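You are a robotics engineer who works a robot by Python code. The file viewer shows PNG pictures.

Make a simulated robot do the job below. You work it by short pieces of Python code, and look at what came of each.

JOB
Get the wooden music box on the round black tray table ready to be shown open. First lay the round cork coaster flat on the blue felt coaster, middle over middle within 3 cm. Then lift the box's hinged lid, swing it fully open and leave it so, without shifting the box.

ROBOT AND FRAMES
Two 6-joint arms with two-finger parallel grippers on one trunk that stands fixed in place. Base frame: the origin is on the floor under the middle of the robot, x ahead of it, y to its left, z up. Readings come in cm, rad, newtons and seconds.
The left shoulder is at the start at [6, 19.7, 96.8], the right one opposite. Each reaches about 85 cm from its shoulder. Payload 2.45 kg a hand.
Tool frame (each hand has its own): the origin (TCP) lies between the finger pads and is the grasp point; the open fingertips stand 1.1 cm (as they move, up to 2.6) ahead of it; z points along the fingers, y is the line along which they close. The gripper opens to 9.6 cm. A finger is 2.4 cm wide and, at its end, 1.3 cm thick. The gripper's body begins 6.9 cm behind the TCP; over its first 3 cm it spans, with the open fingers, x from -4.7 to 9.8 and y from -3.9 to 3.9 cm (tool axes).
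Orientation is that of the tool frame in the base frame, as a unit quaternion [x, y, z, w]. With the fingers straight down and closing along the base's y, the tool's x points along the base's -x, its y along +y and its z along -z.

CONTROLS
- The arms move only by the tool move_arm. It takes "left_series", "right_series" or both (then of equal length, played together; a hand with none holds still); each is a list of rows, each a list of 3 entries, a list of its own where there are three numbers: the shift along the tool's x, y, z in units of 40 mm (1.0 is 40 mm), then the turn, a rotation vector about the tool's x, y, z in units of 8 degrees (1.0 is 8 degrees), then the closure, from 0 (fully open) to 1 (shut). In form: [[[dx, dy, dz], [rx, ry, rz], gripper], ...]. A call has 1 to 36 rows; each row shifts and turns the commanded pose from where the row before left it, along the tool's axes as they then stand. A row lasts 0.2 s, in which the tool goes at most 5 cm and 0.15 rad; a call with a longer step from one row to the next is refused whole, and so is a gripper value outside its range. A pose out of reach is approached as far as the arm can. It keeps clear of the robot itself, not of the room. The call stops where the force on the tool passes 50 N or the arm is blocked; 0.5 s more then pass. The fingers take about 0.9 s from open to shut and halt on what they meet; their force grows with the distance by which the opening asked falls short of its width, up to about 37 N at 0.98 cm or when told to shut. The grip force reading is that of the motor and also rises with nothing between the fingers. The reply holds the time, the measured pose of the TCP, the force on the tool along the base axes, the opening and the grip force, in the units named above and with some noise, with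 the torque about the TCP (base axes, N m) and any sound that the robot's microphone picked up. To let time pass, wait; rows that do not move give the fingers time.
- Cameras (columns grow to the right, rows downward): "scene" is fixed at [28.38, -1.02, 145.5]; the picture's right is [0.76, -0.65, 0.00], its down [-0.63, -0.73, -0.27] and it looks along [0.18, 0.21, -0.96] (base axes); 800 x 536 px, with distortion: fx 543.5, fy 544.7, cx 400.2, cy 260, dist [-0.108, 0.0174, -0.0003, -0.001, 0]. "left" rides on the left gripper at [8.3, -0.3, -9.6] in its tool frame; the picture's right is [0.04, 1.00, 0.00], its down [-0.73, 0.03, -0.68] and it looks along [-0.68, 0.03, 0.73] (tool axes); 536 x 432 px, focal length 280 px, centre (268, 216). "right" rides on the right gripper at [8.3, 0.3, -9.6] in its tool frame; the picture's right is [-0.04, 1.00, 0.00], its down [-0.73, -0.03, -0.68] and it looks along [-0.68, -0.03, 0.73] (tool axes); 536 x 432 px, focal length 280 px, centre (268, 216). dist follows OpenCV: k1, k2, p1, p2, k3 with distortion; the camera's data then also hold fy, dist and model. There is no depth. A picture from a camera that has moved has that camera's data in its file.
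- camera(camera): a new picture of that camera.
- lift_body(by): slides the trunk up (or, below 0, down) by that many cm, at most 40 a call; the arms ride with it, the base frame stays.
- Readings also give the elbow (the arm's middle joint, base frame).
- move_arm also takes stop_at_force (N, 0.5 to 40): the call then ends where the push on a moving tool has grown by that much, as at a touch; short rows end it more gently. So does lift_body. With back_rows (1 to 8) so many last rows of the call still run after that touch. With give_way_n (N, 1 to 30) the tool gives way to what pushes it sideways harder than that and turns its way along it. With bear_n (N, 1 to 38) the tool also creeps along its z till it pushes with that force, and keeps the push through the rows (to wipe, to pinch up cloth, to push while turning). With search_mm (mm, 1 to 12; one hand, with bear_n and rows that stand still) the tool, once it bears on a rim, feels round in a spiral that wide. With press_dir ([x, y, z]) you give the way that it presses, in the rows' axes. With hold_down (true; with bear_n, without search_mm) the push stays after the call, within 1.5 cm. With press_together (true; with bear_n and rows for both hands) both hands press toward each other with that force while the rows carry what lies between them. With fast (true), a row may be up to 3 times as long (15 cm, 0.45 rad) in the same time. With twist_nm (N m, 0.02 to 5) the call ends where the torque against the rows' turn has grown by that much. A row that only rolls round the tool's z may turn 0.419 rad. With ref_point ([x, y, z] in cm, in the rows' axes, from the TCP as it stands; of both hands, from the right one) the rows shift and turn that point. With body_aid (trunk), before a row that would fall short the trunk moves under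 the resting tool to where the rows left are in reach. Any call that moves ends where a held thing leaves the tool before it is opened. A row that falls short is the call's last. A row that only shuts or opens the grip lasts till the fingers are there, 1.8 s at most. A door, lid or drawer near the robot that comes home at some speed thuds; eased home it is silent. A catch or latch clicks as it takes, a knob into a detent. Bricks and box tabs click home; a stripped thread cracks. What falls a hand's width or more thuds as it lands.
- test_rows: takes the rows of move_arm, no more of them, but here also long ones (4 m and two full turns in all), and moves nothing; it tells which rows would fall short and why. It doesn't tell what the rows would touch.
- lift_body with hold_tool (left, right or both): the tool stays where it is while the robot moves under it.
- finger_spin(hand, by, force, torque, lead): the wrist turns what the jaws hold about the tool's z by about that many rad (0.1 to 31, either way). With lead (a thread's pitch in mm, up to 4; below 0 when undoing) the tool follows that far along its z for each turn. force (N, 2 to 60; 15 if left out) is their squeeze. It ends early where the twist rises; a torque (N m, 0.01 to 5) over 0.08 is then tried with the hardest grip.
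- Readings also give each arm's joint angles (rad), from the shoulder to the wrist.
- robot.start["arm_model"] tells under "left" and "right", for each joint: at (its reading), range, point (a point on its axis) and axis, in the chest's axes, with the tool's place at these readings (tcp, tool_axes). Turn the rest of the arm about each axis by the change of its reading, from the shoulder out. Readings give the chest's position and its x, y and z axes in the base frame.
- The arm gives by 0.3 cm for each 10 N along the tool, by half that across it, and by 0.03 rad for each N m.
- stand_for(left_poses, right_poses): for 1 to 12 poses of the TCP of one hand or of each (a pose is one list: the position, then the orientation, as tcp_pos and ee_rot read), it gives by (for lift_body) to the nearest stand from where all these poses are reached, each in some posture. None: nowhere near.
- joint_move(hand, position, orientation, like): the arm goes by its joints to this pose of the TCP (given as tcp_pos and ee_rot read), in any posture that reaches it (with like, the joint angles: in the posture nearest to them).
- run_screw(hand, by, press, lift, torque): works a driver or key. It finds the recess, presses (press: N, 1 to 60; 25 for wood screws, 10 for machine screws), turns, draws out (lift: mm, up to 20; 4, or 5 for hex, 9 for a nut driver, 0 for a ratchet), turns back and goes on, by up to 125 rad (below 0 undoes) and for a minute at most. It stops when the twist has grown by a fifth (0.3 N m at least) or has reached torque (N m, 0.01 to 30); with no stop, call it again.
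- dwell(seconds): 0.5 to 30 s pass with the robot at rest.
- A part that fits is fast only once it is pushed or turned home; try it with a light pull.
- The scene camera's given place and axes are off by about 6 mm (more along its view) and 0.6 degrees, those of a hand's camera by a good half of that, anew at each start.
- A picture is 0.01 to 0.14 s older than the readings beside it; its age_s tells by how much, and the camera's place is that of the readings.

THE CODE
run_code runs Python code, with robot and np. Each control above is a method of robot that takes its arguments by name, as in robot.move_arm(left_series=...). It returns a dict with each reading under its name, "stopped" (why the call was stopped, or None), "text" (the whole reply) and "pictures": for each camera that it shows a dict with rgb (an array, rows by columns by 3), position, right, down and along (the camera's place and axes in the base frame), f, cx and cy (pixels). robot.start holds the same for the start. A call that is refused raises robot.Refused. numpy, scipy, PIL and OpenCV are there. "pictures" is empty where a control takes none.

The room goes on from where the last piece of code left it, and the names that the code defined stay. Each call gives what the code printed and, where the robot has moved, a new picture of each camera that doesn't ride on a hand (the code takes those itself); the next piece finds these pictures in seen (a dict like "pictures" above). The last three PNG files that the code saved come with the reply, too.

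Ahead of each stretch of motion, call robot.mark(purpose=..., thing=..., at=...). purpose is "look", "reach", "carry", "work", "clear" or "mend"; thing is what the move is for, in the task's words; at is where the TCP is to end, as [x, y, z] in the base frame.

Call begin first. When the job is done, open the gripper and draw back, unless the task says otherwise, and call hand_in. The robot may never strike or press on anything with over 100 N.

Request:
begin()

```text
The code runs in /workdir/runs/start0.
time_s: 0.0
left_tcp_pos: [46.9, 35.23, 83.01]
left_ee_rot: [0.001, 1.0, 0.0, 0.0]
left_ft_force: [0.4, 0.8, -0.6]
left_moment: [-0.04, -0.02, -0.01]
left_width: 9.61
left_gripper_force: 0.1
left_joint angles: [0.284, 0.476, 0.0, 1.787, -0.463, 0.831, 0.021]
left_elbow: [24.04, 34.41, 121.31]
right_tcp_pos: [47.99, -7.72, 87.63]
right_ee_rot: [0.0, 1.0, 0.0, 0.0]
right_ft_force: [0.3, 0.3, 0.2]
right_moment: [-0.02, 0.0, 0.04]
right_width: 9.61
right_gripper_force: 0.1
right_joint angles: [-0.353, 0.616, 0.0, 1.745, -0.408, 0.948, 0.62]
right_elbow: [26.8, -21.15, 123.14]
trunk travel left (down, up): [-44.3, 14.7]
chest position: [-0.1, -0.09, 97.44]
chest axes: [[1.0, 0.0002, 0.0008], [-0.0002, 1.0, 0.0005], [-0.0008, -0.0005, 1.0]]
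at 0 s; pictures: scene
```

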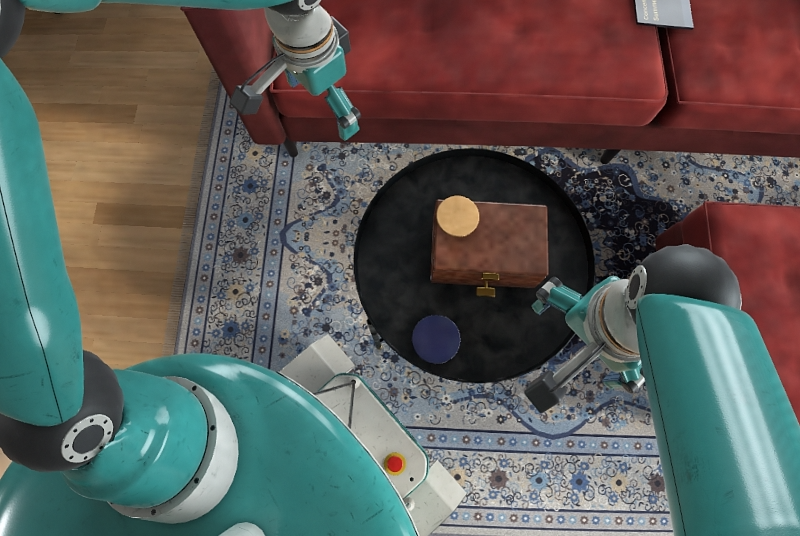

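```python
from PIL import Image
import cv2, json
print(robot.start.keys())
print(robot.start['arm_model'])
P={}
for c in ['scene','left','right']:
    r=robot.camera(camera=c)
    p=r['pictures'][c]; P[c]=p
    print(c,{k:v for k,v in p.items() if k!='rgb'})
im=Image.fromarray(P['scene']['rgb']).crop((340,130,620,400)).resize((1120,1080),Image.BICUBIC); im.save('s.png')
Image.fromarray(P['left']['rgb']).resize((1072,864),Image.BICUBIC).save('l.png')
Image.fromarray(P['right']['rgb']).resize((1072,864),Image.BICUBIC).save('r.png')
```

```text
dict_keys(['stopped', 'text', 'time_s', 'left_tcp_pos', 'left_ee_rot', 'left_ft_force', 'left_moment', 'left_width', 'left_gripper_force', 'left_joint angles', 'left_elbow', 'right_tcp_pos', 'right_ee_rot', 'right_ft_force', 'right_moment', 'right_width', 'right_gripper_force', 'right_joint angles', 'right_elbow', 'trunk travel left (down, up)', 'chest position', 'chest axes', 'pictures', 'arm_model'])
{'left': {'at': [0.28519, 0.47682, 0.0, 1.78774, -0.46181, 0.83008, 0.02147], 'range': [[-2.25147, 2.25147], [-1.46608, 2.05949], [0.0, 0.0], [0.03491, 2.56563], [-2.86234, 2.86234], [-2.00713, 2.00713], [-3.00197, 3.00197]], 'point': [[6.06, 14.33, -15.51], [6.08, 19.76, -0.66], [10.51, 24.05, 7.28], [23.86, 34.31, 23.95], [32.77, 35.7, 20.13], [47.07, 35.38, 7.03], [47.07, 35.37, 0.03]], 'axis': [[0.0007, 0.3433, 0.9392], [-0.2816, 0.9013, -0.3293], [0.0, 0.0, 0.0], [-0.2816, 0.9013, -0.3293], [-0.7373, 0.0164, 0.6754], [0.0216, 0.9998, -0.0008], [0.0008, 0.0007, 1.0]], 'slides': [False, False, False, False, False, False, False], 'tcp': [47.05, 35.36, -15.13], 'tool_axes': [[-1.0, 0.0, 0.0008], [0.0, 1.0, -0.0007], [-0.0008, -0.0007, -1.0]]}, 'right': {'at': [-0.35186, 0.61628, 0.0, 1.74463, -0.40753, 0.94702, 0.61924], 'range': [[-2.25147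, 2.25147], [-1.46608, 2.05949], [0.0, 0.0], [0.03491, 2.56563], [-2.86234, 2.86234], [-2.00713, 2.00713], [-3.00197, 3.00197]], 'point': [[6.06, -14.26, -15.49], [6.08, -19.67, -0.64], [11.53, -20.6, 7.74], [26.98, -21.13, 25.71], [35.38, -16.87, 23.02], [48.18, -7.73, 11.68], [48.17, -7.73, 4.68]], 'axis': [[-0.0007, 0.3425, -0.9395], [-0.3443, 0.882, 0.3218], [0.0, 0.0, 0.0], [-0.3443, 0.882, 0.3218], [0.6603, 0.4711, -0.5849], [-0.5807, 0.8141, 0.0003], [-0.0009, -0.0003, -1.0]], 'slides': [False, False, False, False, False, False, False], 'tcp': [48.16, -7.74, -10.48], 'tool_axes': [[-1.0, -0.0004, 0.0009], [-0.0004, 1.0, -0.0003], [-0.0009, -0.0003, -1.0]]}}
scene {'position': array([ 28.38,  -1.02, 145.5 ]), 'right': array([ 0.7592, -0.6509,  0.    ]), 'down': array([-0.626 , -0.7302, -0.2739]), 'along': array([ 0.1783,  0.208 , -0.9617]), 'f': 543.5, 'cx': 400.2, 'cy': 260.0, 'fy': 544.7, 'dist': array([-0.108 ,  0.0174, -0.0003, -0.001 ,  0.    ]), 'model': 'radial', 'age_s': 0.091}
left {'position': array([38.78, 35.07, 92.71]), 'right': array([-4.050e-02,  9.992e-01, -4.000e-04]), 'down': array([0.7338, 0.0301, 0.6786]), 'along': array([ 0.6781,  0.0271, -0.7344]), 'f': 280.5, 'cx': 268.0, 'cy': 216.0, 'age_s': 0.039}
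right {'position': array([39.62, -7.38, 97.24]), 'right': array([0.0401, 0.9992, 0.0012]), 'down': array([ 0.7331, -0.0302,  0.6795]), 'along': array([ 0.6789, -0.0263, -0.7337]), 'f': 280.5, 'cx': 268.0, 'cy': 216.0, 'age_s': 0.051}
at 0 s; pictures: s.png, l.png, r.png
```

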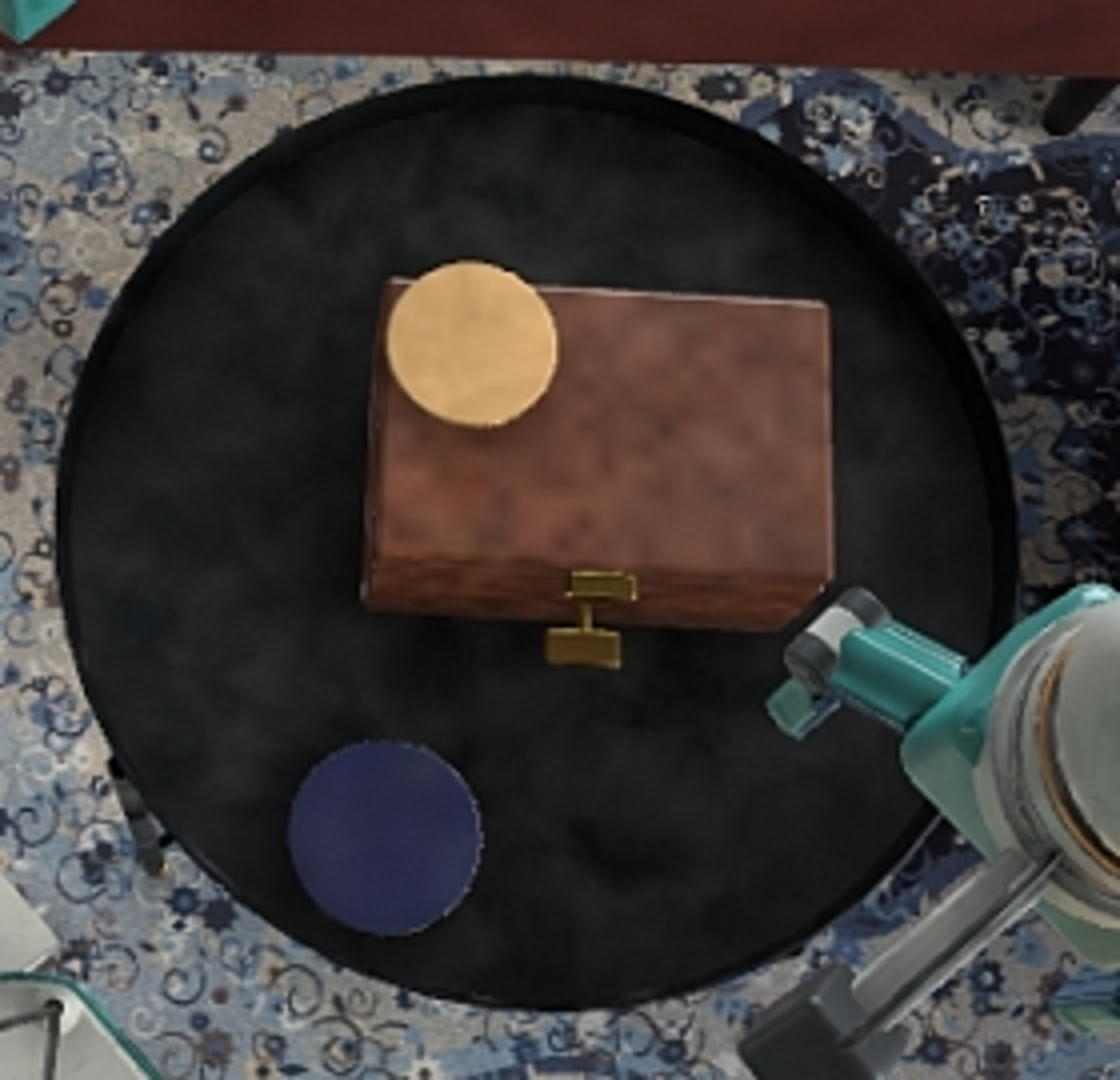

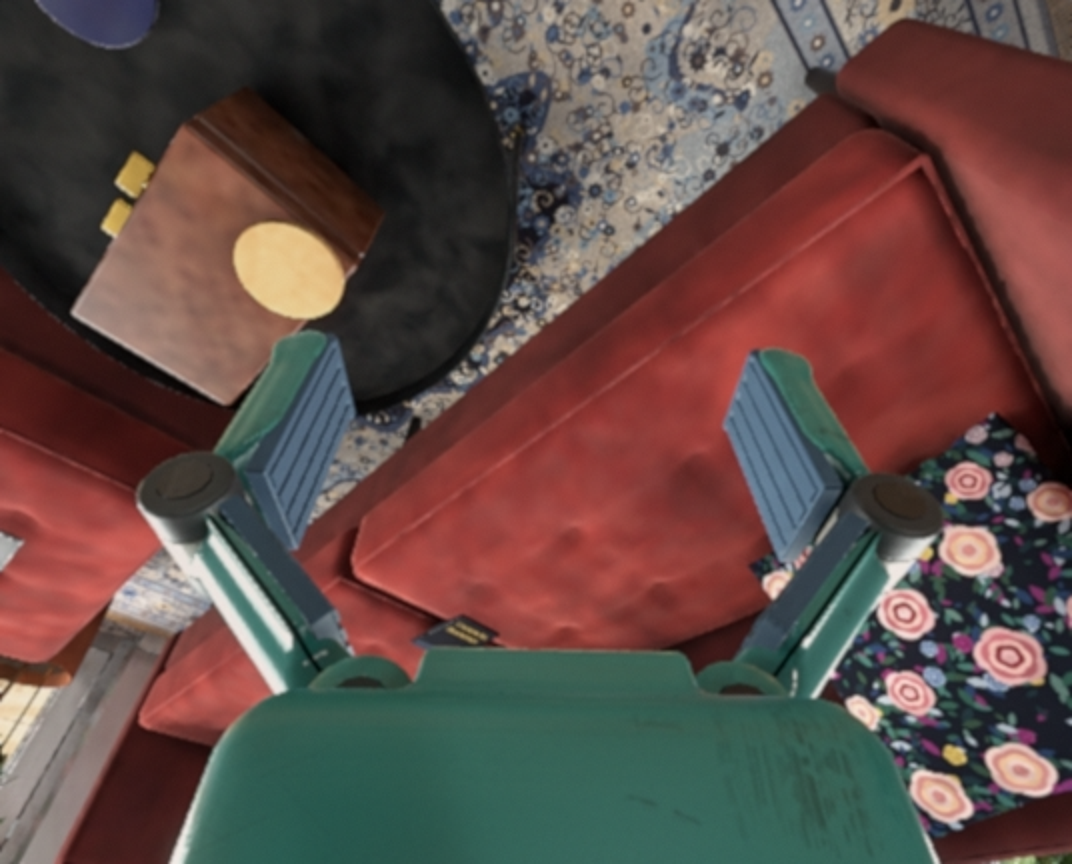

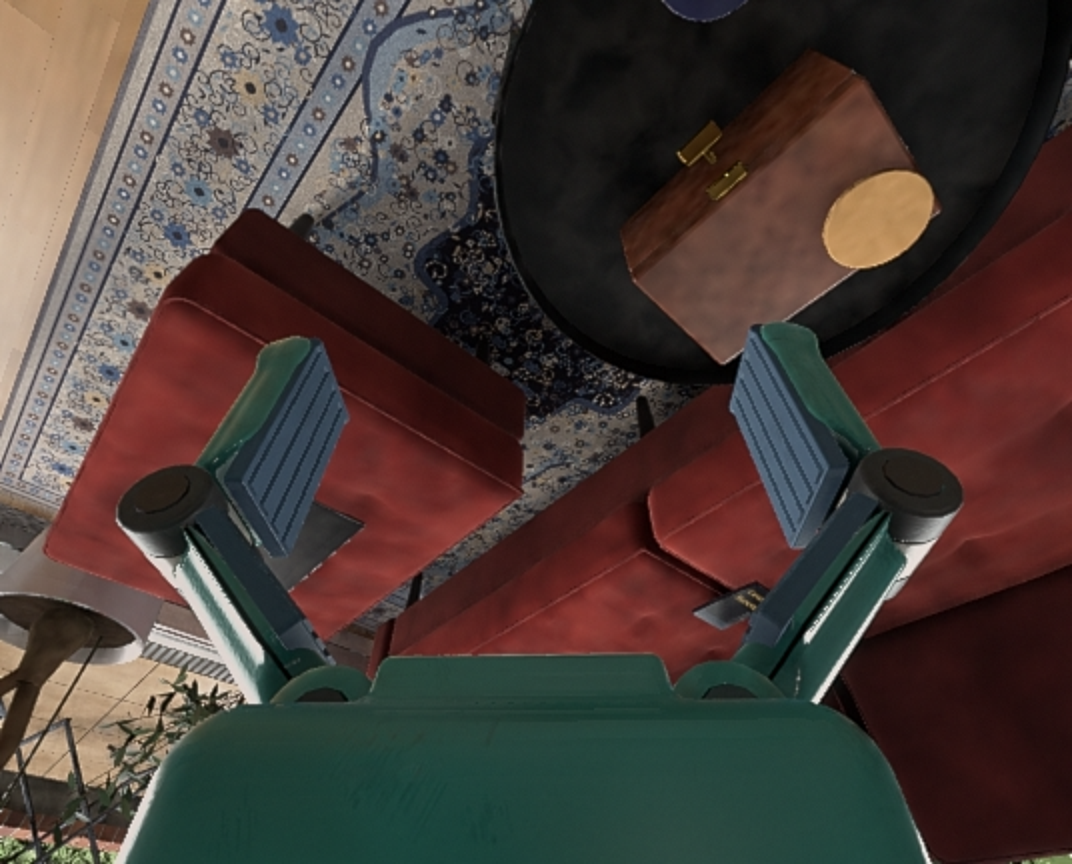

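```python
from PIL import ImageDraw
from scipy.spatial.transform import Rotation as Rot
def ray(p,u,v):
    if 'dist' in p and p['dist'] is not None:
        K=np.array([[p['f'],0,p['cx']],[0,p.get('fy',p['f']),p['cy']],[0,0,1]])
        x,y=cv2.undistortPoints(np.array([[[u,v]]],float),K,np.array(p['dist']))[0,0]
    else: x,y=(u-p['cx'])/p['f'],(v-p['cy'])/p['f']
    d=x*p['right']+y*p['down']+p['along']; return np.array(p['position'],float),d/np.linalg.norm(d)
def proj(p,X):
    d=np.array(X,float)-p['position']; x,y,z=d@p['right'],d@p['down'],d@p['along']; x=x/z;y=y/z
    if 'dist' in p:
        k1,k2,p1,p2,k3=p['dist']; r2=x*x+y*y; s=1+k1*r2+k2*r2*r2+k3*r2**3
        x,y=x*s+2*p1*x*y+p2*(r2+2*x*x), y*s+p1*(r2+2*y*y)+2*p2*x*y
    return np.stack([p['f']*x+p['cx'],p.get('fy',p['f'])*y+p['cy']],-1)
def tri(obs):
    A=np.zeros((3,3));b=np.zeros(3);R=[ray(p,*uv) for p,uv in obs]
    for o,d in R:
        M=np.eye(3)-np.outer(d,d);A+=M;b+=M@o
    X=np.linalg.solve(A,b); return X.round(2),[round(float(np.linalg.norm(np.cross(X-o,d))),2) for o,d in R]
def onz(p,u,v,z):
    o,d=ray(p,u,v); return o+d*(z-o[2])/d[2]
def crop(p,box,s,name,gain=1.0,pts=None,step=10):
    a=p['rgb']
    if gain!=1.0: a=(255*(a/255.)**(1/gain)).astype(np.uint8)
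    im=Image.fromarray(a).crop(box); im=im.resize((im.width*s,im.height*s),Image.BICUBIC)
    d=ImageDraw.Draw(im)
    for u in range((box[0]//step+1)*step,box[2],step):
        X=(u-box[0]+.5)*s; d.line([X,0,X,8],fill='yellow'); d.text((X-8,10),str(u),fill='yellow')
    for v in range((box[1]//step+1)*step,box[3],step):
        Y=(v-box[1]+.5)*s; d.line([0,Y,8,Y],fill='yellow'); d.text((10,Y-5),str(v),fill='yellow')
    if pts is not None:
        for u,v in pts:
            X=(u-box[0]+.5)*s;Y=(v-box[1]+.5)*s; d.ellipse([X-1.5,Y-1.5,X+1.5,Y+1.5],fill='lime')
    im.save(name)
crop(P['scene'],(420,185,560,305),8,'s.png',1.4)
crop(P['left'],(20,30,210,215),6,'l.png',1.4)
crop(P['right'],(300,15,480,195),6,'r.png',1.4)
```

```text
at 0 s; pictures: s.png, l.png, r.png
```

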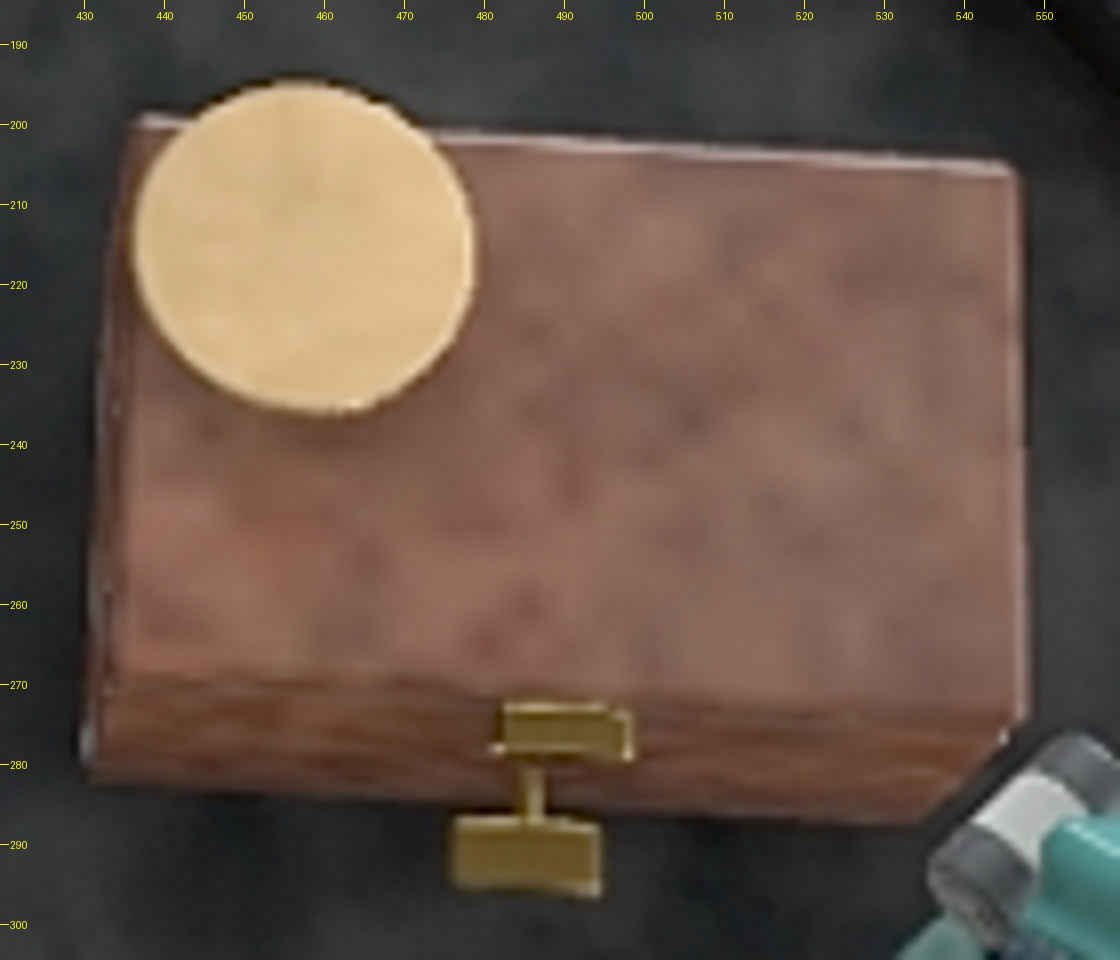

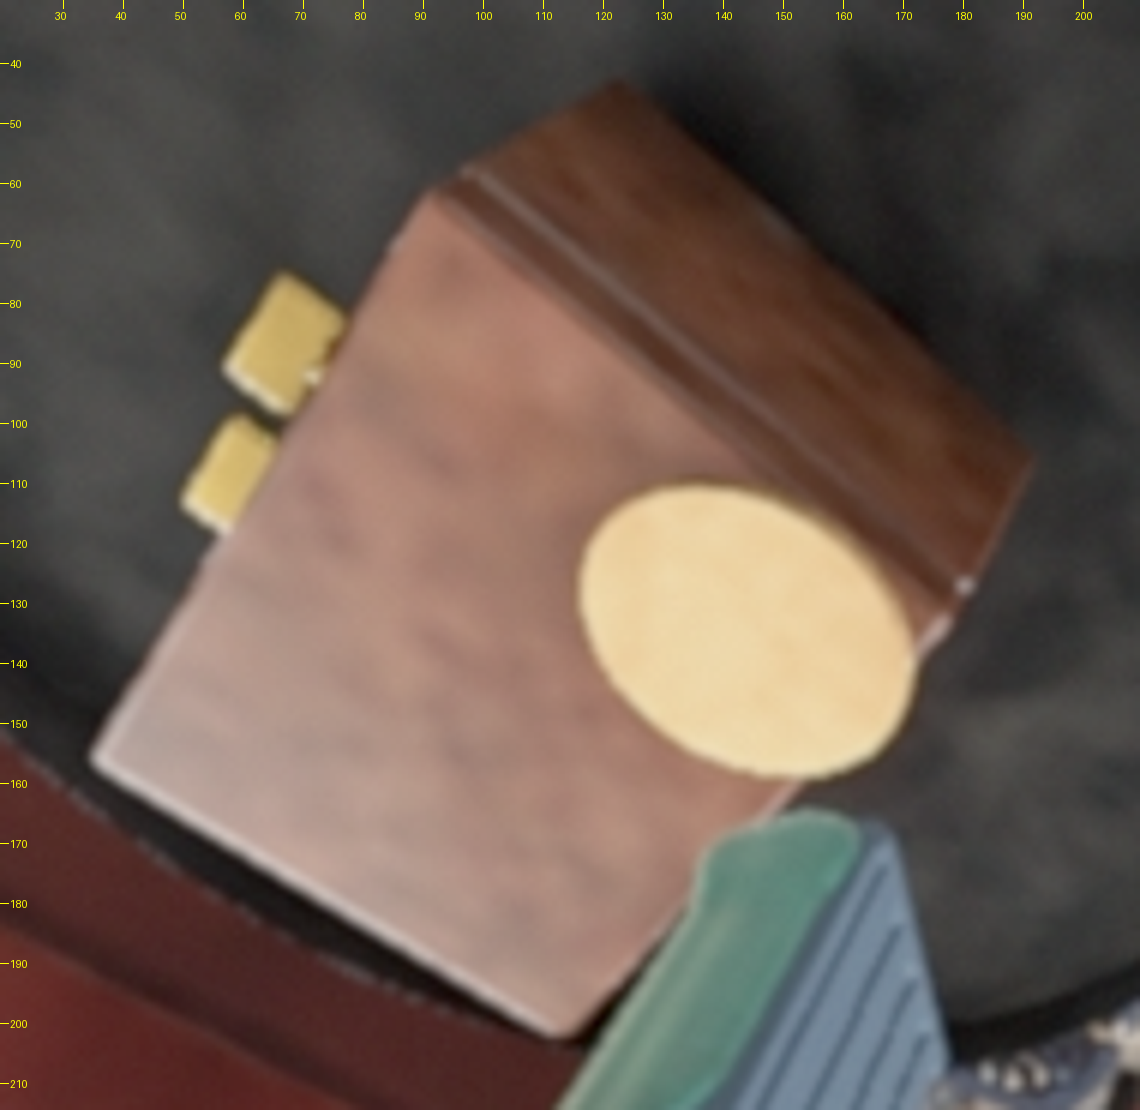

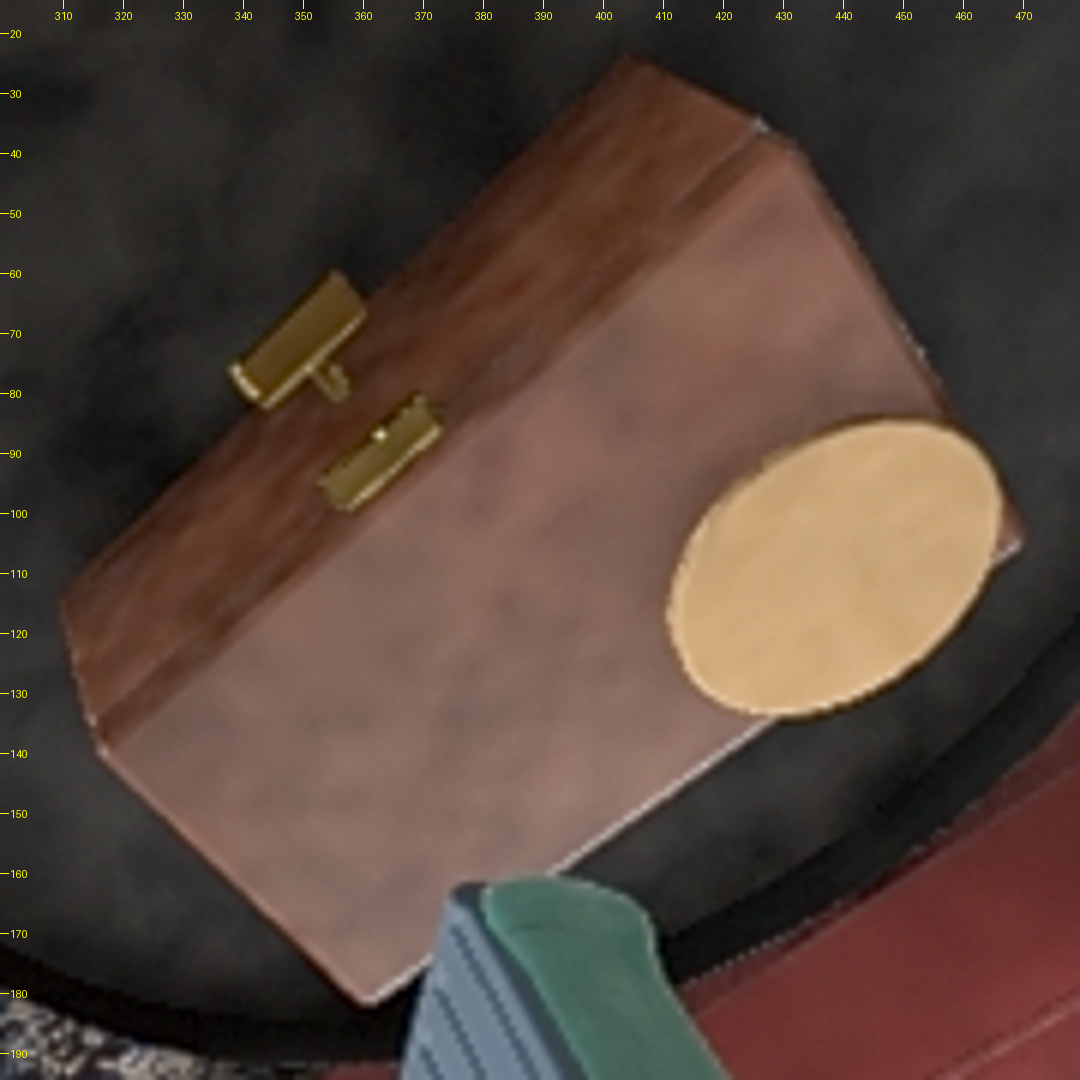

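```python
S,L,R=P['scene'],P['left'],P['right']
def px(box,s): return lambda X,Y:(box[0]+X/s-.5,box[1]+Y/s-.5)
s_=px((420,185),8);l_=px((20,30),6);r_=px((300,15),6)
obs={
'FLtop':[(S,s_(126,672)),(L,l_(430,192)),(R,r_(797,152))],
'FRtop':[(S,s_(1028,712)),(L,l_(88,762)),(R,r_(100,752))],
'BRtop':[(S,s_(1018,163)),(L,l_(562,1043)),(R,r_(367,1009))],
'BLtop':[(S,s_(138,113)),(L,l_(950,625)),(R,r_(1027,543))],
'FLbot':[(S,s_(83,783)),(L,l_(622,77)),(R,r_(632,53))],
'FRbot':[(S,s_(925,826)),(R,r_(58,605))],
'tabFL':[(S,s_(499,754)),(L,l_(238,412)),(R,r_(422,402))],
'tabFR':[(S,s_(632,759)),(L,l_(180,498)),(R,r_(321,487))],
'tabBR':[(S,s_(632,710)),(R,r_(346,513))],
'tabBL':[(S,s_(503,704)),(R,r_(443,429))],
'keyFL':[(S,s_(452,887)),(L,l_(284,270)),(R,r_(338,270))],
'keyFR':[(S,s_(602,895)),(L,l_(221,368)),(R,r_(230,371))],
'keyBR':[(S,s_(602,822)),(R,r_(263,409))],
}
X={}
for k,o in obs.items():
    X[k],e=tri(o); print(k,X[k],e, tri(o[1:])[0] if len(o)==3 else '')
def contour(p,kind,seed,up=4):
    a=cv2.resize(p['rgb'],None,fx=up,fy=up,interpolation=cv2.INTER_CUBIC).astype(float)
    c=a[int(seed[1]*up)-6:int(seed[1]*up)+6,int(seed[0]*up)-6:int(seed[0]*up)+6].mean((0,1))
    if kind=='cork': m=(a[...,1]>c[1]*0.8)&(a[...,0]>a[...,2]+20)
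    else: m=(a[...,2]-a[...,1])>(c[2]-c[1])*0.5
    n,lab=cv2.connectedComponents(m.astype(np.uint8)); m=(lab==lab[int(seed[1]*up),int(seed[0]*up)]).astype(np.uint8)
    cs,_=cv2.findContours(m,cv2.RETR_EXTERNAL,cv2.CHAIN_APPROX_NONE); c=max(cs,key=len)[:,0,:]
    c=(c+.5)/up-.5
    return c[(c[:,1]>1)]
def circ(p,c,z):
    Q=np.array([onz(p,u,v,z)[:2] for u,v in c[::3]])
    for i in range(3):
        A=np.c_[2*Q,np.ones(len(Q))];s=np.linalg.lstsq(A,(Q**2).sum(1),rcond=None)[0]; r=np.sqrt(s[2]+s[0]**2+s[1]**2)
        e=np.linalg.norm(Q-s[:2],axis=1)-r; Q=Q[abs(e)<max(2*e.std(),.05)]
    return np.r_[s[:2],r,e.std()].round(2)
cc=[(S,contour(S,'cork',(457,215))),(L,contour(L,'cork',(144,135))),(R,contour(R,'cork',(439,110)))]
for z in [50,51,52,53,54,55]: print(z,[circ(p,c,z) for p,c in cc])
cb=[(S,contour(S,'b',(436,339))),(L,contour(L,'b',(50,8))),(R,contour(R,'b',(352,4)))]
for z in [40,41,42,43,44,45]: print(z,[circ(p,c,z) for p,c in cb])
```

```text
FLtop [48.8  13.73 54.65] [0.21, 0.27, 0.32] [48.77 13.86 54.73]
FRtop [62.83 -0.12 54.51] [0.4, 0.15, 0.5] [62.63 -0.18 54.48]
BRtop [71.88  9.   54.5 ] [0.33, 0.21, 0.43] [71.77  8.87 54.46]
BLtop [57.68 22.85 54.8 ] [0.16, 0.38, 0.36] [57.73 22.77 54.75]
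FLbot [48.58 13.83 44.43] [0.07, 0.42, 0.38] [48.6  13.87 44.46]
FRbot [ 6.396e+01 -4.000e-02  4.146e+01] [0.3, 0.3] 
tabFL [53.97  7.06 53.57] [0.1, 0.16, 0.24] [53.92  7.11 53.6 ]
tabFR [55.96  4.96 53.75] [0.17, 0.17, 0.34] [55.87  4.95 53.74]
tabBR [57.01  5.96 52.52] [0.26, 0.26] 
tabBL [54.73  7.83 53.23] [0.24, 0.24] 
keyFL [52.45  5.95 48.23] [0.16, 0.25, 0.38] [52.37  6.02 48.28]
keyFR [54.82  3.47 48.4 ] [0.2, 0.23, 0.43] [54.72  3.49 48.4 ]
keyBR [56.38  4.89 46.51] [0.36, 0.36] 
50 [array([5.996e+01, 1.922e+01, 3.960e+00, 3.000e-02]), array([6.127e+01, 1.557e+01, 4.180e+00, 2.000e-02]), array([6.011e+01, 2.091e+01, 4.200e+00, 6.000e-02])]
51 [array([5.963e+01, 1.901e+01, 3.920e+00, 3.000e-02]), array([6.074e+01, 1.603e+01, 4.080e+00, 2.000e-02]), array([59.68, 20.31,  4.11,  0.06])]
52 [array([5.93e+01, 1.88e+01, 3.88e+00, 3.00e-02]), array([6.022e+01, 1.648e+01, 3.990e+00, 2.000e-02]), array([59.24, 19.71,  4.03,  0.06])]
53 [array([5.897e+01, 1.858e+01, 3.840e+00, 3.000e-02]), array([5.969e+01, 1.694e+01, 3.890e+00, 2.000e-02]), array([58.81, 19.11,  3.94,  0.06])]
54 [array([5.864e+01, 1.837e+01, 3.790e+00, 3.000e-02]), array([5.916e+01, 1.740e+01, 3.790e+00, 2.000e-02]), array([5.838e+01, 1.851e+01, 3.850e+00, 5.000e-02])]
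55 [array([5.831e+01, 1.816e+01, 3.750e+00, 3.000e-02]), array([5.864e+01, 1.785e+01, 3.690e+00, 2.000e-02]), array([5.794e+01, 1.792e+01, 3.760e+00, 5.000e-02])]
40 [array([4.289e+01, 5.270e+00, 4.650e+00, 3.000e-02]), array([4.281e+01, 2.230e+00, 4.920e+00, 2.000e-02]), array([4.194e+01, 6.190e+00, 4.730e+00, 2.000e-02])]
41 [array([4.276e+01, 5.210e+00, 4.600e+00, 3.000e-02]), array([4.273e+01, 2.860e+00, 4.830e+00, 2.000e-02]), array([4.19e+01, 5.95e+00, 4.65e+00, 2.00e-02])]
42 [array([4.262e+01, 5.150e+00, 4.560e+00, 3.000e-02]), array([4.265e+01, 3.480e+00, 4.730e+00, 2.000e-02]), array([4.186e+01, 5.720e+00, 4.570e+00, 2.000e-02])]
43 [array([4.248e+01, 5.090e+00, 4.520e+00, 3.000e-02]), array([4.258e+01, 4.100e+00, 4.640e+00, 2.000e-02]), array([4.182e+01, 5.480e+00, 4.490e+00, 2.000e-02])]
44 [array([4.234e+01, 5.030e+00, 4.470e+00, 3.000e-02]), array([4.25e+01, 4.72e+00, 4.55e+00, 2.00e-02]), array([4.178e+01, 5.240e+00, 4.400e+00, 2.000e-02])]
45 [array([4.221e+01, 4.970e+00, 4.430e+00, 3.000e-02]), array([4.242e+01, 5.350e+00, 4.450e+00, 2.000e-02]), array([4.174e+01, 5.000e+00, 4.320e+00, 2.000e-02])]
at 0 s; pictures: none, as the robot has not moved
```

```python
np.set_printoptions(suppress=True,precision=3,linewidth=160)
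from scipy.spatial.transform import Slerp
def pose(r,h): return np.array(r[h+'_tcp_pos'],float),Rot.from_quat(r[h+'_ee_rot'])
def to_rows(p0,R0,poses):
    rows=[]
    for p,Rr,g in poses:
        rows.append([(R0.inv().apply(p-p0)/4).tolist(),(np.degrees((R0.inv()*Rr).as_rotvec())/8).tolist(),float(g)]); p0,R0=p,Rr
    return rows
def ease(n): t=np.arange(1,n+1)/n; return t*t*(3-2*t)
def bez(pts,t):
    pts=[np.array(p,float) for p in pts]
    while len(pts)>1: pts=[a+(b-a)*t for a,b in zip(pts,pts[1:])]
    return pts[0]
def path(pts,R0,R1,g0,g1,n):
    T=np.linspace(0,1,300);Q=np.array([bez(pts,t) for t in T]);s=np.r_[0,np.cumsum(np.linalg.norm(np.diff(Q,axis=0),axis=1))];s/=s[-1]
    rv=(R0.inv()*R1).as_rotvec()
    return [(bez(pts,np.interp(e,s,T)),R0*Rot.from_rotvec(rv*e),g0+(g1-g0)*e) for e in ease(n)]
def snap(c,n=4):
    rs=[robot.camera(camera=c) for i in range(n)]; ps=[r['pictures'][c] for r in rs]; p=dict(ps[-1])
    p['rgb']=np.mean([q['rgb'] for q in ps],0).round().astype(np.uint8)
    for k in ['position','right','down','along']: p[k]=np.mean([q[k] for q in ps],0)
    p['r']=rs[-1]
    for h in ['left','right']:
        p[h+'_p']=np.mean([r[h+'_tcp_pos'] for r in rs],0); p[h+'_R']=Rot.from_quat([r[h+'_ee_rot'] for r in rs]).mean()
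    return p
S0,L0,R0c=snap('scene'),snap('left'),snap('right')
DOWN=Rot.from_quat([0,1,0,0])
p0,Q0=L0['left_p'],L0['left_R']
tgt=np.array([58.3,18.0,60.0])
g_pre=1-8.8/9.6
rows=to_rows(p0,Q0,path([p0,tgt+[0,0,12],tgt],Q0,DOWN,0,g_pre,14))
t=robot.test_rows(left_series=rows); print(t['text'])
```

```text
Traceback (most recent call last):
  File "code4", line 27, in <module>
    S0,L0,R0c=snap('scene'),snap('left'),snap('right')
              ~~~~^^^^^^^^^
  File "code4", line 25, in snap
    p[h+'_p']=np.mean([r[h+'_tcp_pos'] for r in rs],0); p[h+'_R']=Rot.from_quat([r[h+'_ee_rot'] for r in rs]).mean()
                       ~^^^^^^^^^^^^^^
KeyError: 'left_tcp_pos'
at 0 s; pictures: none, as the robot has not moved
```

```python
r=robot.camera(camera='left'); print(r.keys(), r['text'])
def snap(c,n=4):
    ps=[robot.camera(camera=c)['pictures'][c] for i in range(n)]; p=dict(ps[-1])
    p['rgb']=np.mean([q['rgb'] for q in ps],0).round().astype(np.uint8)
    for k in ['position','right','down','along']: p[k]=np.mean([q[k] for q in ps],0)
    return p
S0,L0,R0c=snap('scene'),snap('left'),snap('right')
print(L0['position'],R0c['position'])
last=robot.start
p0,Q0=pose(last,'left')
DOWN=Rot.from_quat([0,1,0,0])
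tgt=np.array([58.3,18.0,60.0])
g_pre=1-8.8/9.6
rows=to_rows(p0,Q0,path([p0,tgt+[0,0,12],tgt],Q0,DOWN,0,g_pre,14))
t=robot.test_rows(left_series=rows); print(t['text'])
print(robot.stand_for(left_poses=[[58.3,18,56.5,0,1,0,0],[42.1,5,46.5,0,1,0,0],[50,11,62,0,1,0,0]])['text'])
```

```text
dict_keys(['stopped', 'text', 'taken', 'pictures']) taken
[38.78 35.07 92.71] [39.62 -7.38 97.24]
every row is in reach
by: -10.0
at 0 s; pictures: scene
```

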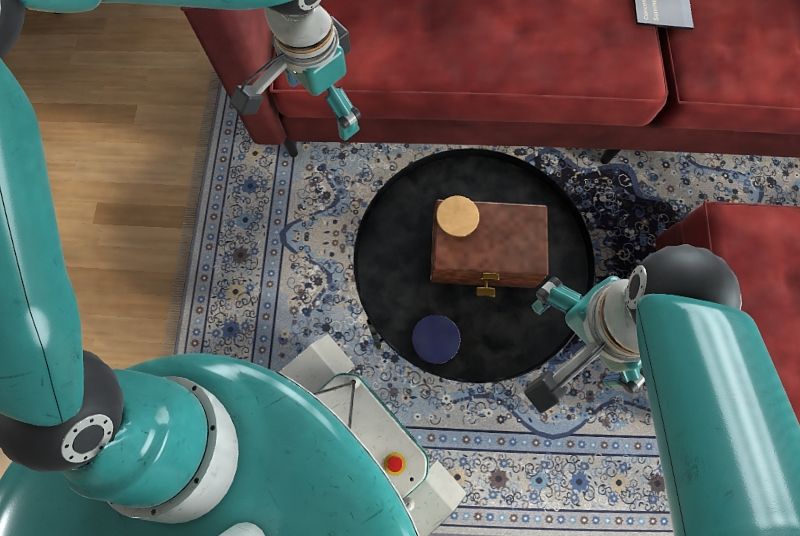

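```python
from scipy.optimize import least_squares
AM=robot.start['arm_model']
def fk(h,q,chest):
    m=AM[h];Rr=Rot.identity();t=np.zeros(3);pts=[]
    for i in range(7):
        a=np.array(m['axis'][i]);c=np.array(m['point'][i]); pts.append(Rr.apply(c)+t+chest)
        Ri=Rot.from_rotvec(a*(q[i]-m['at'][i])); t=Rr.apply(c-Ri.apply(c))+t; Rr=Rr*Ri
    return Rr.apply(m['tcp'])+t+chest, Rr*Rot.from_matrix(np.array(m['tool_axes']).T), np.array(pts)
def ik(h,p,Q,chest,q0):
    idx=[0,1,3,4,5,6];rg=np.array(AM[h]['range'])[idx]
    def f(x):
        q=np.zeros(7);q[idx]=x;a,b,_=fk(h,q,chest);return np.r_[a-p,20*(b*Q.inv()).as_rotvec()]
    s=least_squares(f,np.clip(np.array(q0)[idx],rg[:,0]+1e-3,rg[:,1]-1e-3),bounds=(rg[:,0],rg[:,1]),max_nfev=40);q=np.zeros(7);q[idx]=s.x
    return q,np.linalg.norm(s.fun)
ch=np.array(last['chest position'])+[0,0,.6]
print(fk('left',last['left_joint angles'],ch)[0])
er=np.array([.712,-.702,0]);er/=np.linalg.norm(er);ez=np.array([0,0,1.]);eb=np.cross(ez,er)
H=np.array([64.8,15.9,53.0])
def lidR(th): return Rot.from_rotvec(-er*np.radians(th))
def poseC(th,al=45,pitch=0,sg=1):
    z=np.cos(np.radians(al))*er+np.sin(np.radians(al))*eb; y=-ez*sg; x=np.cross(y,z)
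    Q=Rot.from_rotvec(np.cross(ez,z)*np.radians(pitch))*Rot.from_matrix(np.c_[x,y,z]); p=-13.5*eb+.5*ez-Q.apply([0,0,2.2])
    return H+lidR(th).apply(p),lidR(th)*Q
for dz in [-10,-20,-30]:
    c=ch+[0,0,dz];q=last['left_joint angles'];print('dz',dz)
    for p in [[58.3,18,56.5],[42.1,5,46.5]]:
        q,e=ik('left',np.array(p),DOWN,c,q);print(p,q,round(e,2))
    qb=q
    for sg in [1,-1]:
        q=qb;p1,Q1=poseC(0,55,10,sg)
        for p,Q,g in path([[42.1,5,46.5],[42,5,62],p1],DOWN,Q1,0,0,10): q,e=ik('left',p,Q,c,q)
        print(' sg',sg,'x',Q1.apply([1,0,0]))
        for th in [0,20,40,60,80,100,115]:
            p,Q=poseC(th,55,10,sg);q,e=ik('left',p,Q,c,q);print('  ',th,q,round(e,2),fk('left',q,c)[2][5])
for sg in [1,-1]:
  for al in [45,55,65]:
    ps=[np.r_[p,Q.as_quat()].tolist() for p,Q in [poseC(th,al,10,sg) for th in [0,20,40,60,80,100,112]]]
    print(sg,al,robot.stand_for(left_poses=ps+[[58.3,18,56.5,0,1,0,0],[42.1,5,46.5,0,1,0,0]])['text'])
```

```text
[46.986 35.272 82.976]
dz -10
[58.3, 18, 56.5] [ 0.027  1.124  0.     1.341 -0.534  0.74   0.383] 0.0
[42.1, 5, 46.5] [-0.201  1.289  0.     1.846 -1.354  0.352  1.554] 0.0
 sg 1 x [ 0.181 -0.984 -0.   ]
   0 [-0.31   1.259  0.     1.46  -1.453  0.647  3.002] 21.49 [51.599 -0.09  75.795]
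   20 [-0.172  0.981  0.     1.708 -1.283  0.303  3.002] 16.22 [50.759  9.495 82.117]
   40 [-0.078  0.846  0.     1.814 -1.128  0.122  3.002] 9.79 [49.619 15.062 84.677]
   60 [-0.005  0.788  0.     1.845 -0.983  0.015  3.002] 2.82 [49.204 18.746 85.495]
   80 [ 0.047  0.787  0.     1.813 -0.832 -0.025  3.002] 4.28 [49.893 21.112 85.257]
   100 [0.233 1.077 0.    0.994 0.431 1.002 1.873] 0.0 [62.302 32.982 84.819]
   115 [0.312 1.455 0.    0.229 0.496 1.504 2.097] 1.74 [65.359 37.916 81.36 ]
 sg -1 x [-0.181  0.984  0.   ]
   0 [-0.246  1.642  0.     1.854 -2.656  1.784  1.388] 0.0 [31.73   1.943 57.736]
   20 [-0.271  1.291  0.     2.107 -2.639  1.406  1.546] 0.0 [34.271  4.519 68.79 ]
   40 [-0.184  0.966  0.     2.147 -2.703  0.872  1.609] 0.0 [39.313  9.633 77.941]
   60 [-0.042  0.792  0.     1.965 -2.766  0.25   1.681] 0.0 [46.248 16.667 84.083]
   80 [ 0.105  0.828  0.     1.594 -2.715 -0.37   1.706] 0.0 [54.241 24.773 86.477]
   100 [ 0.233  1.077  0.     0.992 -2.711 -1.003  1.874] 0.0 [62.326 32.972 84.833]
   115 [ 0.312  1.455  0.     0.229 -2.645 -1.503  2.097] 1.75 [65.365 37.901 81.376]
dz -20
[58.3, 18, 56.5] [-0.039  0.927  0.     1.384 -0.454  0.897  0.337] 0.0
[42.1, 5, 46.5] [-0.29   1.017  0.     1.989 -0.975  0.409  1.241] 0.0
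 sg 1 x [ 0.181 -0.984 -0.   ]
   0 [-0.362  0.915  0.     1.739 -1.44   0.603  3.002] 19.79 [48.255  2.608 77.268]
   20 [-0.261  0.712  0.     1.867 -1.248  0.36   3.002] 14.14 [47.298  9.566 81.886]
   40 [-0.178  0.606  0.     1.919 -1.074  0.214  3.002] 7.68 [46.693 14.263 83.88 ]
   60 [-0.112  0.569  0.     1.91  -0.903  0.139  3.002] 0.89 [47.093 17.389 84.569]
   80 [0.035 0.655 0.    1.551 0.235 0.558 1.972] 0.0 [54.221 24.786 86.461]
   100 [0.175 0.932 0.    0.957 0.388 1.148 2.011] 0.0 [62.302 32.983 84.819]
   115 [0.263 1.308 0.    0.229 0.504 1.615 2.211] 1.61 [65.505 38.062 81.056]
 sg -1 x [-0.181  0.984  0.   ]
   0 [-0.367  1.358  0.     2.113 -2.538  1.742  1.41 ] 0.0 [31.73   1.943 57.736]
   20 [-0.38   0.987  0.     2.258 -2.516  1.268  1.479] 0.0 [34.271  4.519 68.791]
   40 [-0.281  0.683  0.     2.197 -2.467  0.68   1.416] 0.0 [39.313  9.634 77.941]
   60 [-0.127  0.568  0.     1.947 -1.457  0.14   0.429] 0.0 [46.246 16.674 84.08 ]
   80 [ 0.043  0.654  0.     1.56  -2.862 -0.551  1.926] 0.39 [54.074 25.127 86.196]
   100 [ 0.174  0.932  0.     0.955 -2.753 -1.149  2.012] 0.0 [62.325 32.971 84.834]
   115 [ 0.262  1.308  0.     0.229 -2.638 -1.614  2.212] 1.62 [65.509 38.047 81.071]
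dz -30
[58.3, 18, 56.5] [-0.104  0.783  0.     1.312 -0.39   1.116  0.289] 0.0
[42.1, 5, 46.5] [-0.375  0.763  0.     2.028 -0.628  0.575  0.944] 0.0
 sg 1 x [ 0.181 -0.984 -0.   ]
   0 [-0.44   0.643  0.     1.894 -1.434  0.63   3.002] 17.18 [44.037  3.964 76.513]
   20 [-0.362  0.489  0.     1.944 -1.223  0.451  3.002] 11.44 [43.498  9.265 80.272]
   40 [-0.291  0.413  0.     1.94  -1.025  0.348  3.002] 5.17 [43.746 13.064 82.194]
   60 [-0.209  0.405  0.     1.827 -0.552  0.361  2.707] 0.0 [46.236 16.688 84.068]
   80 [-0.036  0.546  0.     1.398  0.134  0.806  2.145] 0.0 [54.221 24.787 86.461]
   100 [0.115 0.879 0.    0.734 0.35  1.384 2.173] 0.0 [62.303 32.984 84.818]
   115 [0.213 1.161 0.    0.229 0.519 1.686 2.328] 2.53 [64.189 37.895 80.594]
 sg -1 x [-0.181  0.984  0.   ]
   0 [-0.478  1.051  0.     2.277 -2.437  1.612  1.346] 0.0 [31.729  1.943 57.736]
   20 [-0.48   0.683  0.     2.3   -2.341  1.07   1.291] 0.0 [34.271  4.521 68.791]
   40 [-0.373  0.444  0.     2.135 -1.997  0.521  0.953] 0.0 [39.313  9.638 77.941]
   60 [-0.209  0.405  0.     1.826 -0.552  0.361 -0.435] 0.0 [46.241 16.675 84.076]
   80 [-0.037  0.546  0.     1.397  0.134  0.806 -0.996] 0.0 [54.229 24.776 86.469]
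   100 [ 0.115  0.879  0.     0.733  0.35   1.385 -0.968] 0.0 [62.312 32.975 84.827]
   115 [ 0.212  1.161  0.     0.229  0.519  1.685 -0.813] 2.54 [64.19  37.886 80.602]
1 45 by: None
1 55 by: None
1 65 by: None
-1 45 by: None
-1 55 by: None
-1 65 by: None
at 0 s; pictures: scene
```

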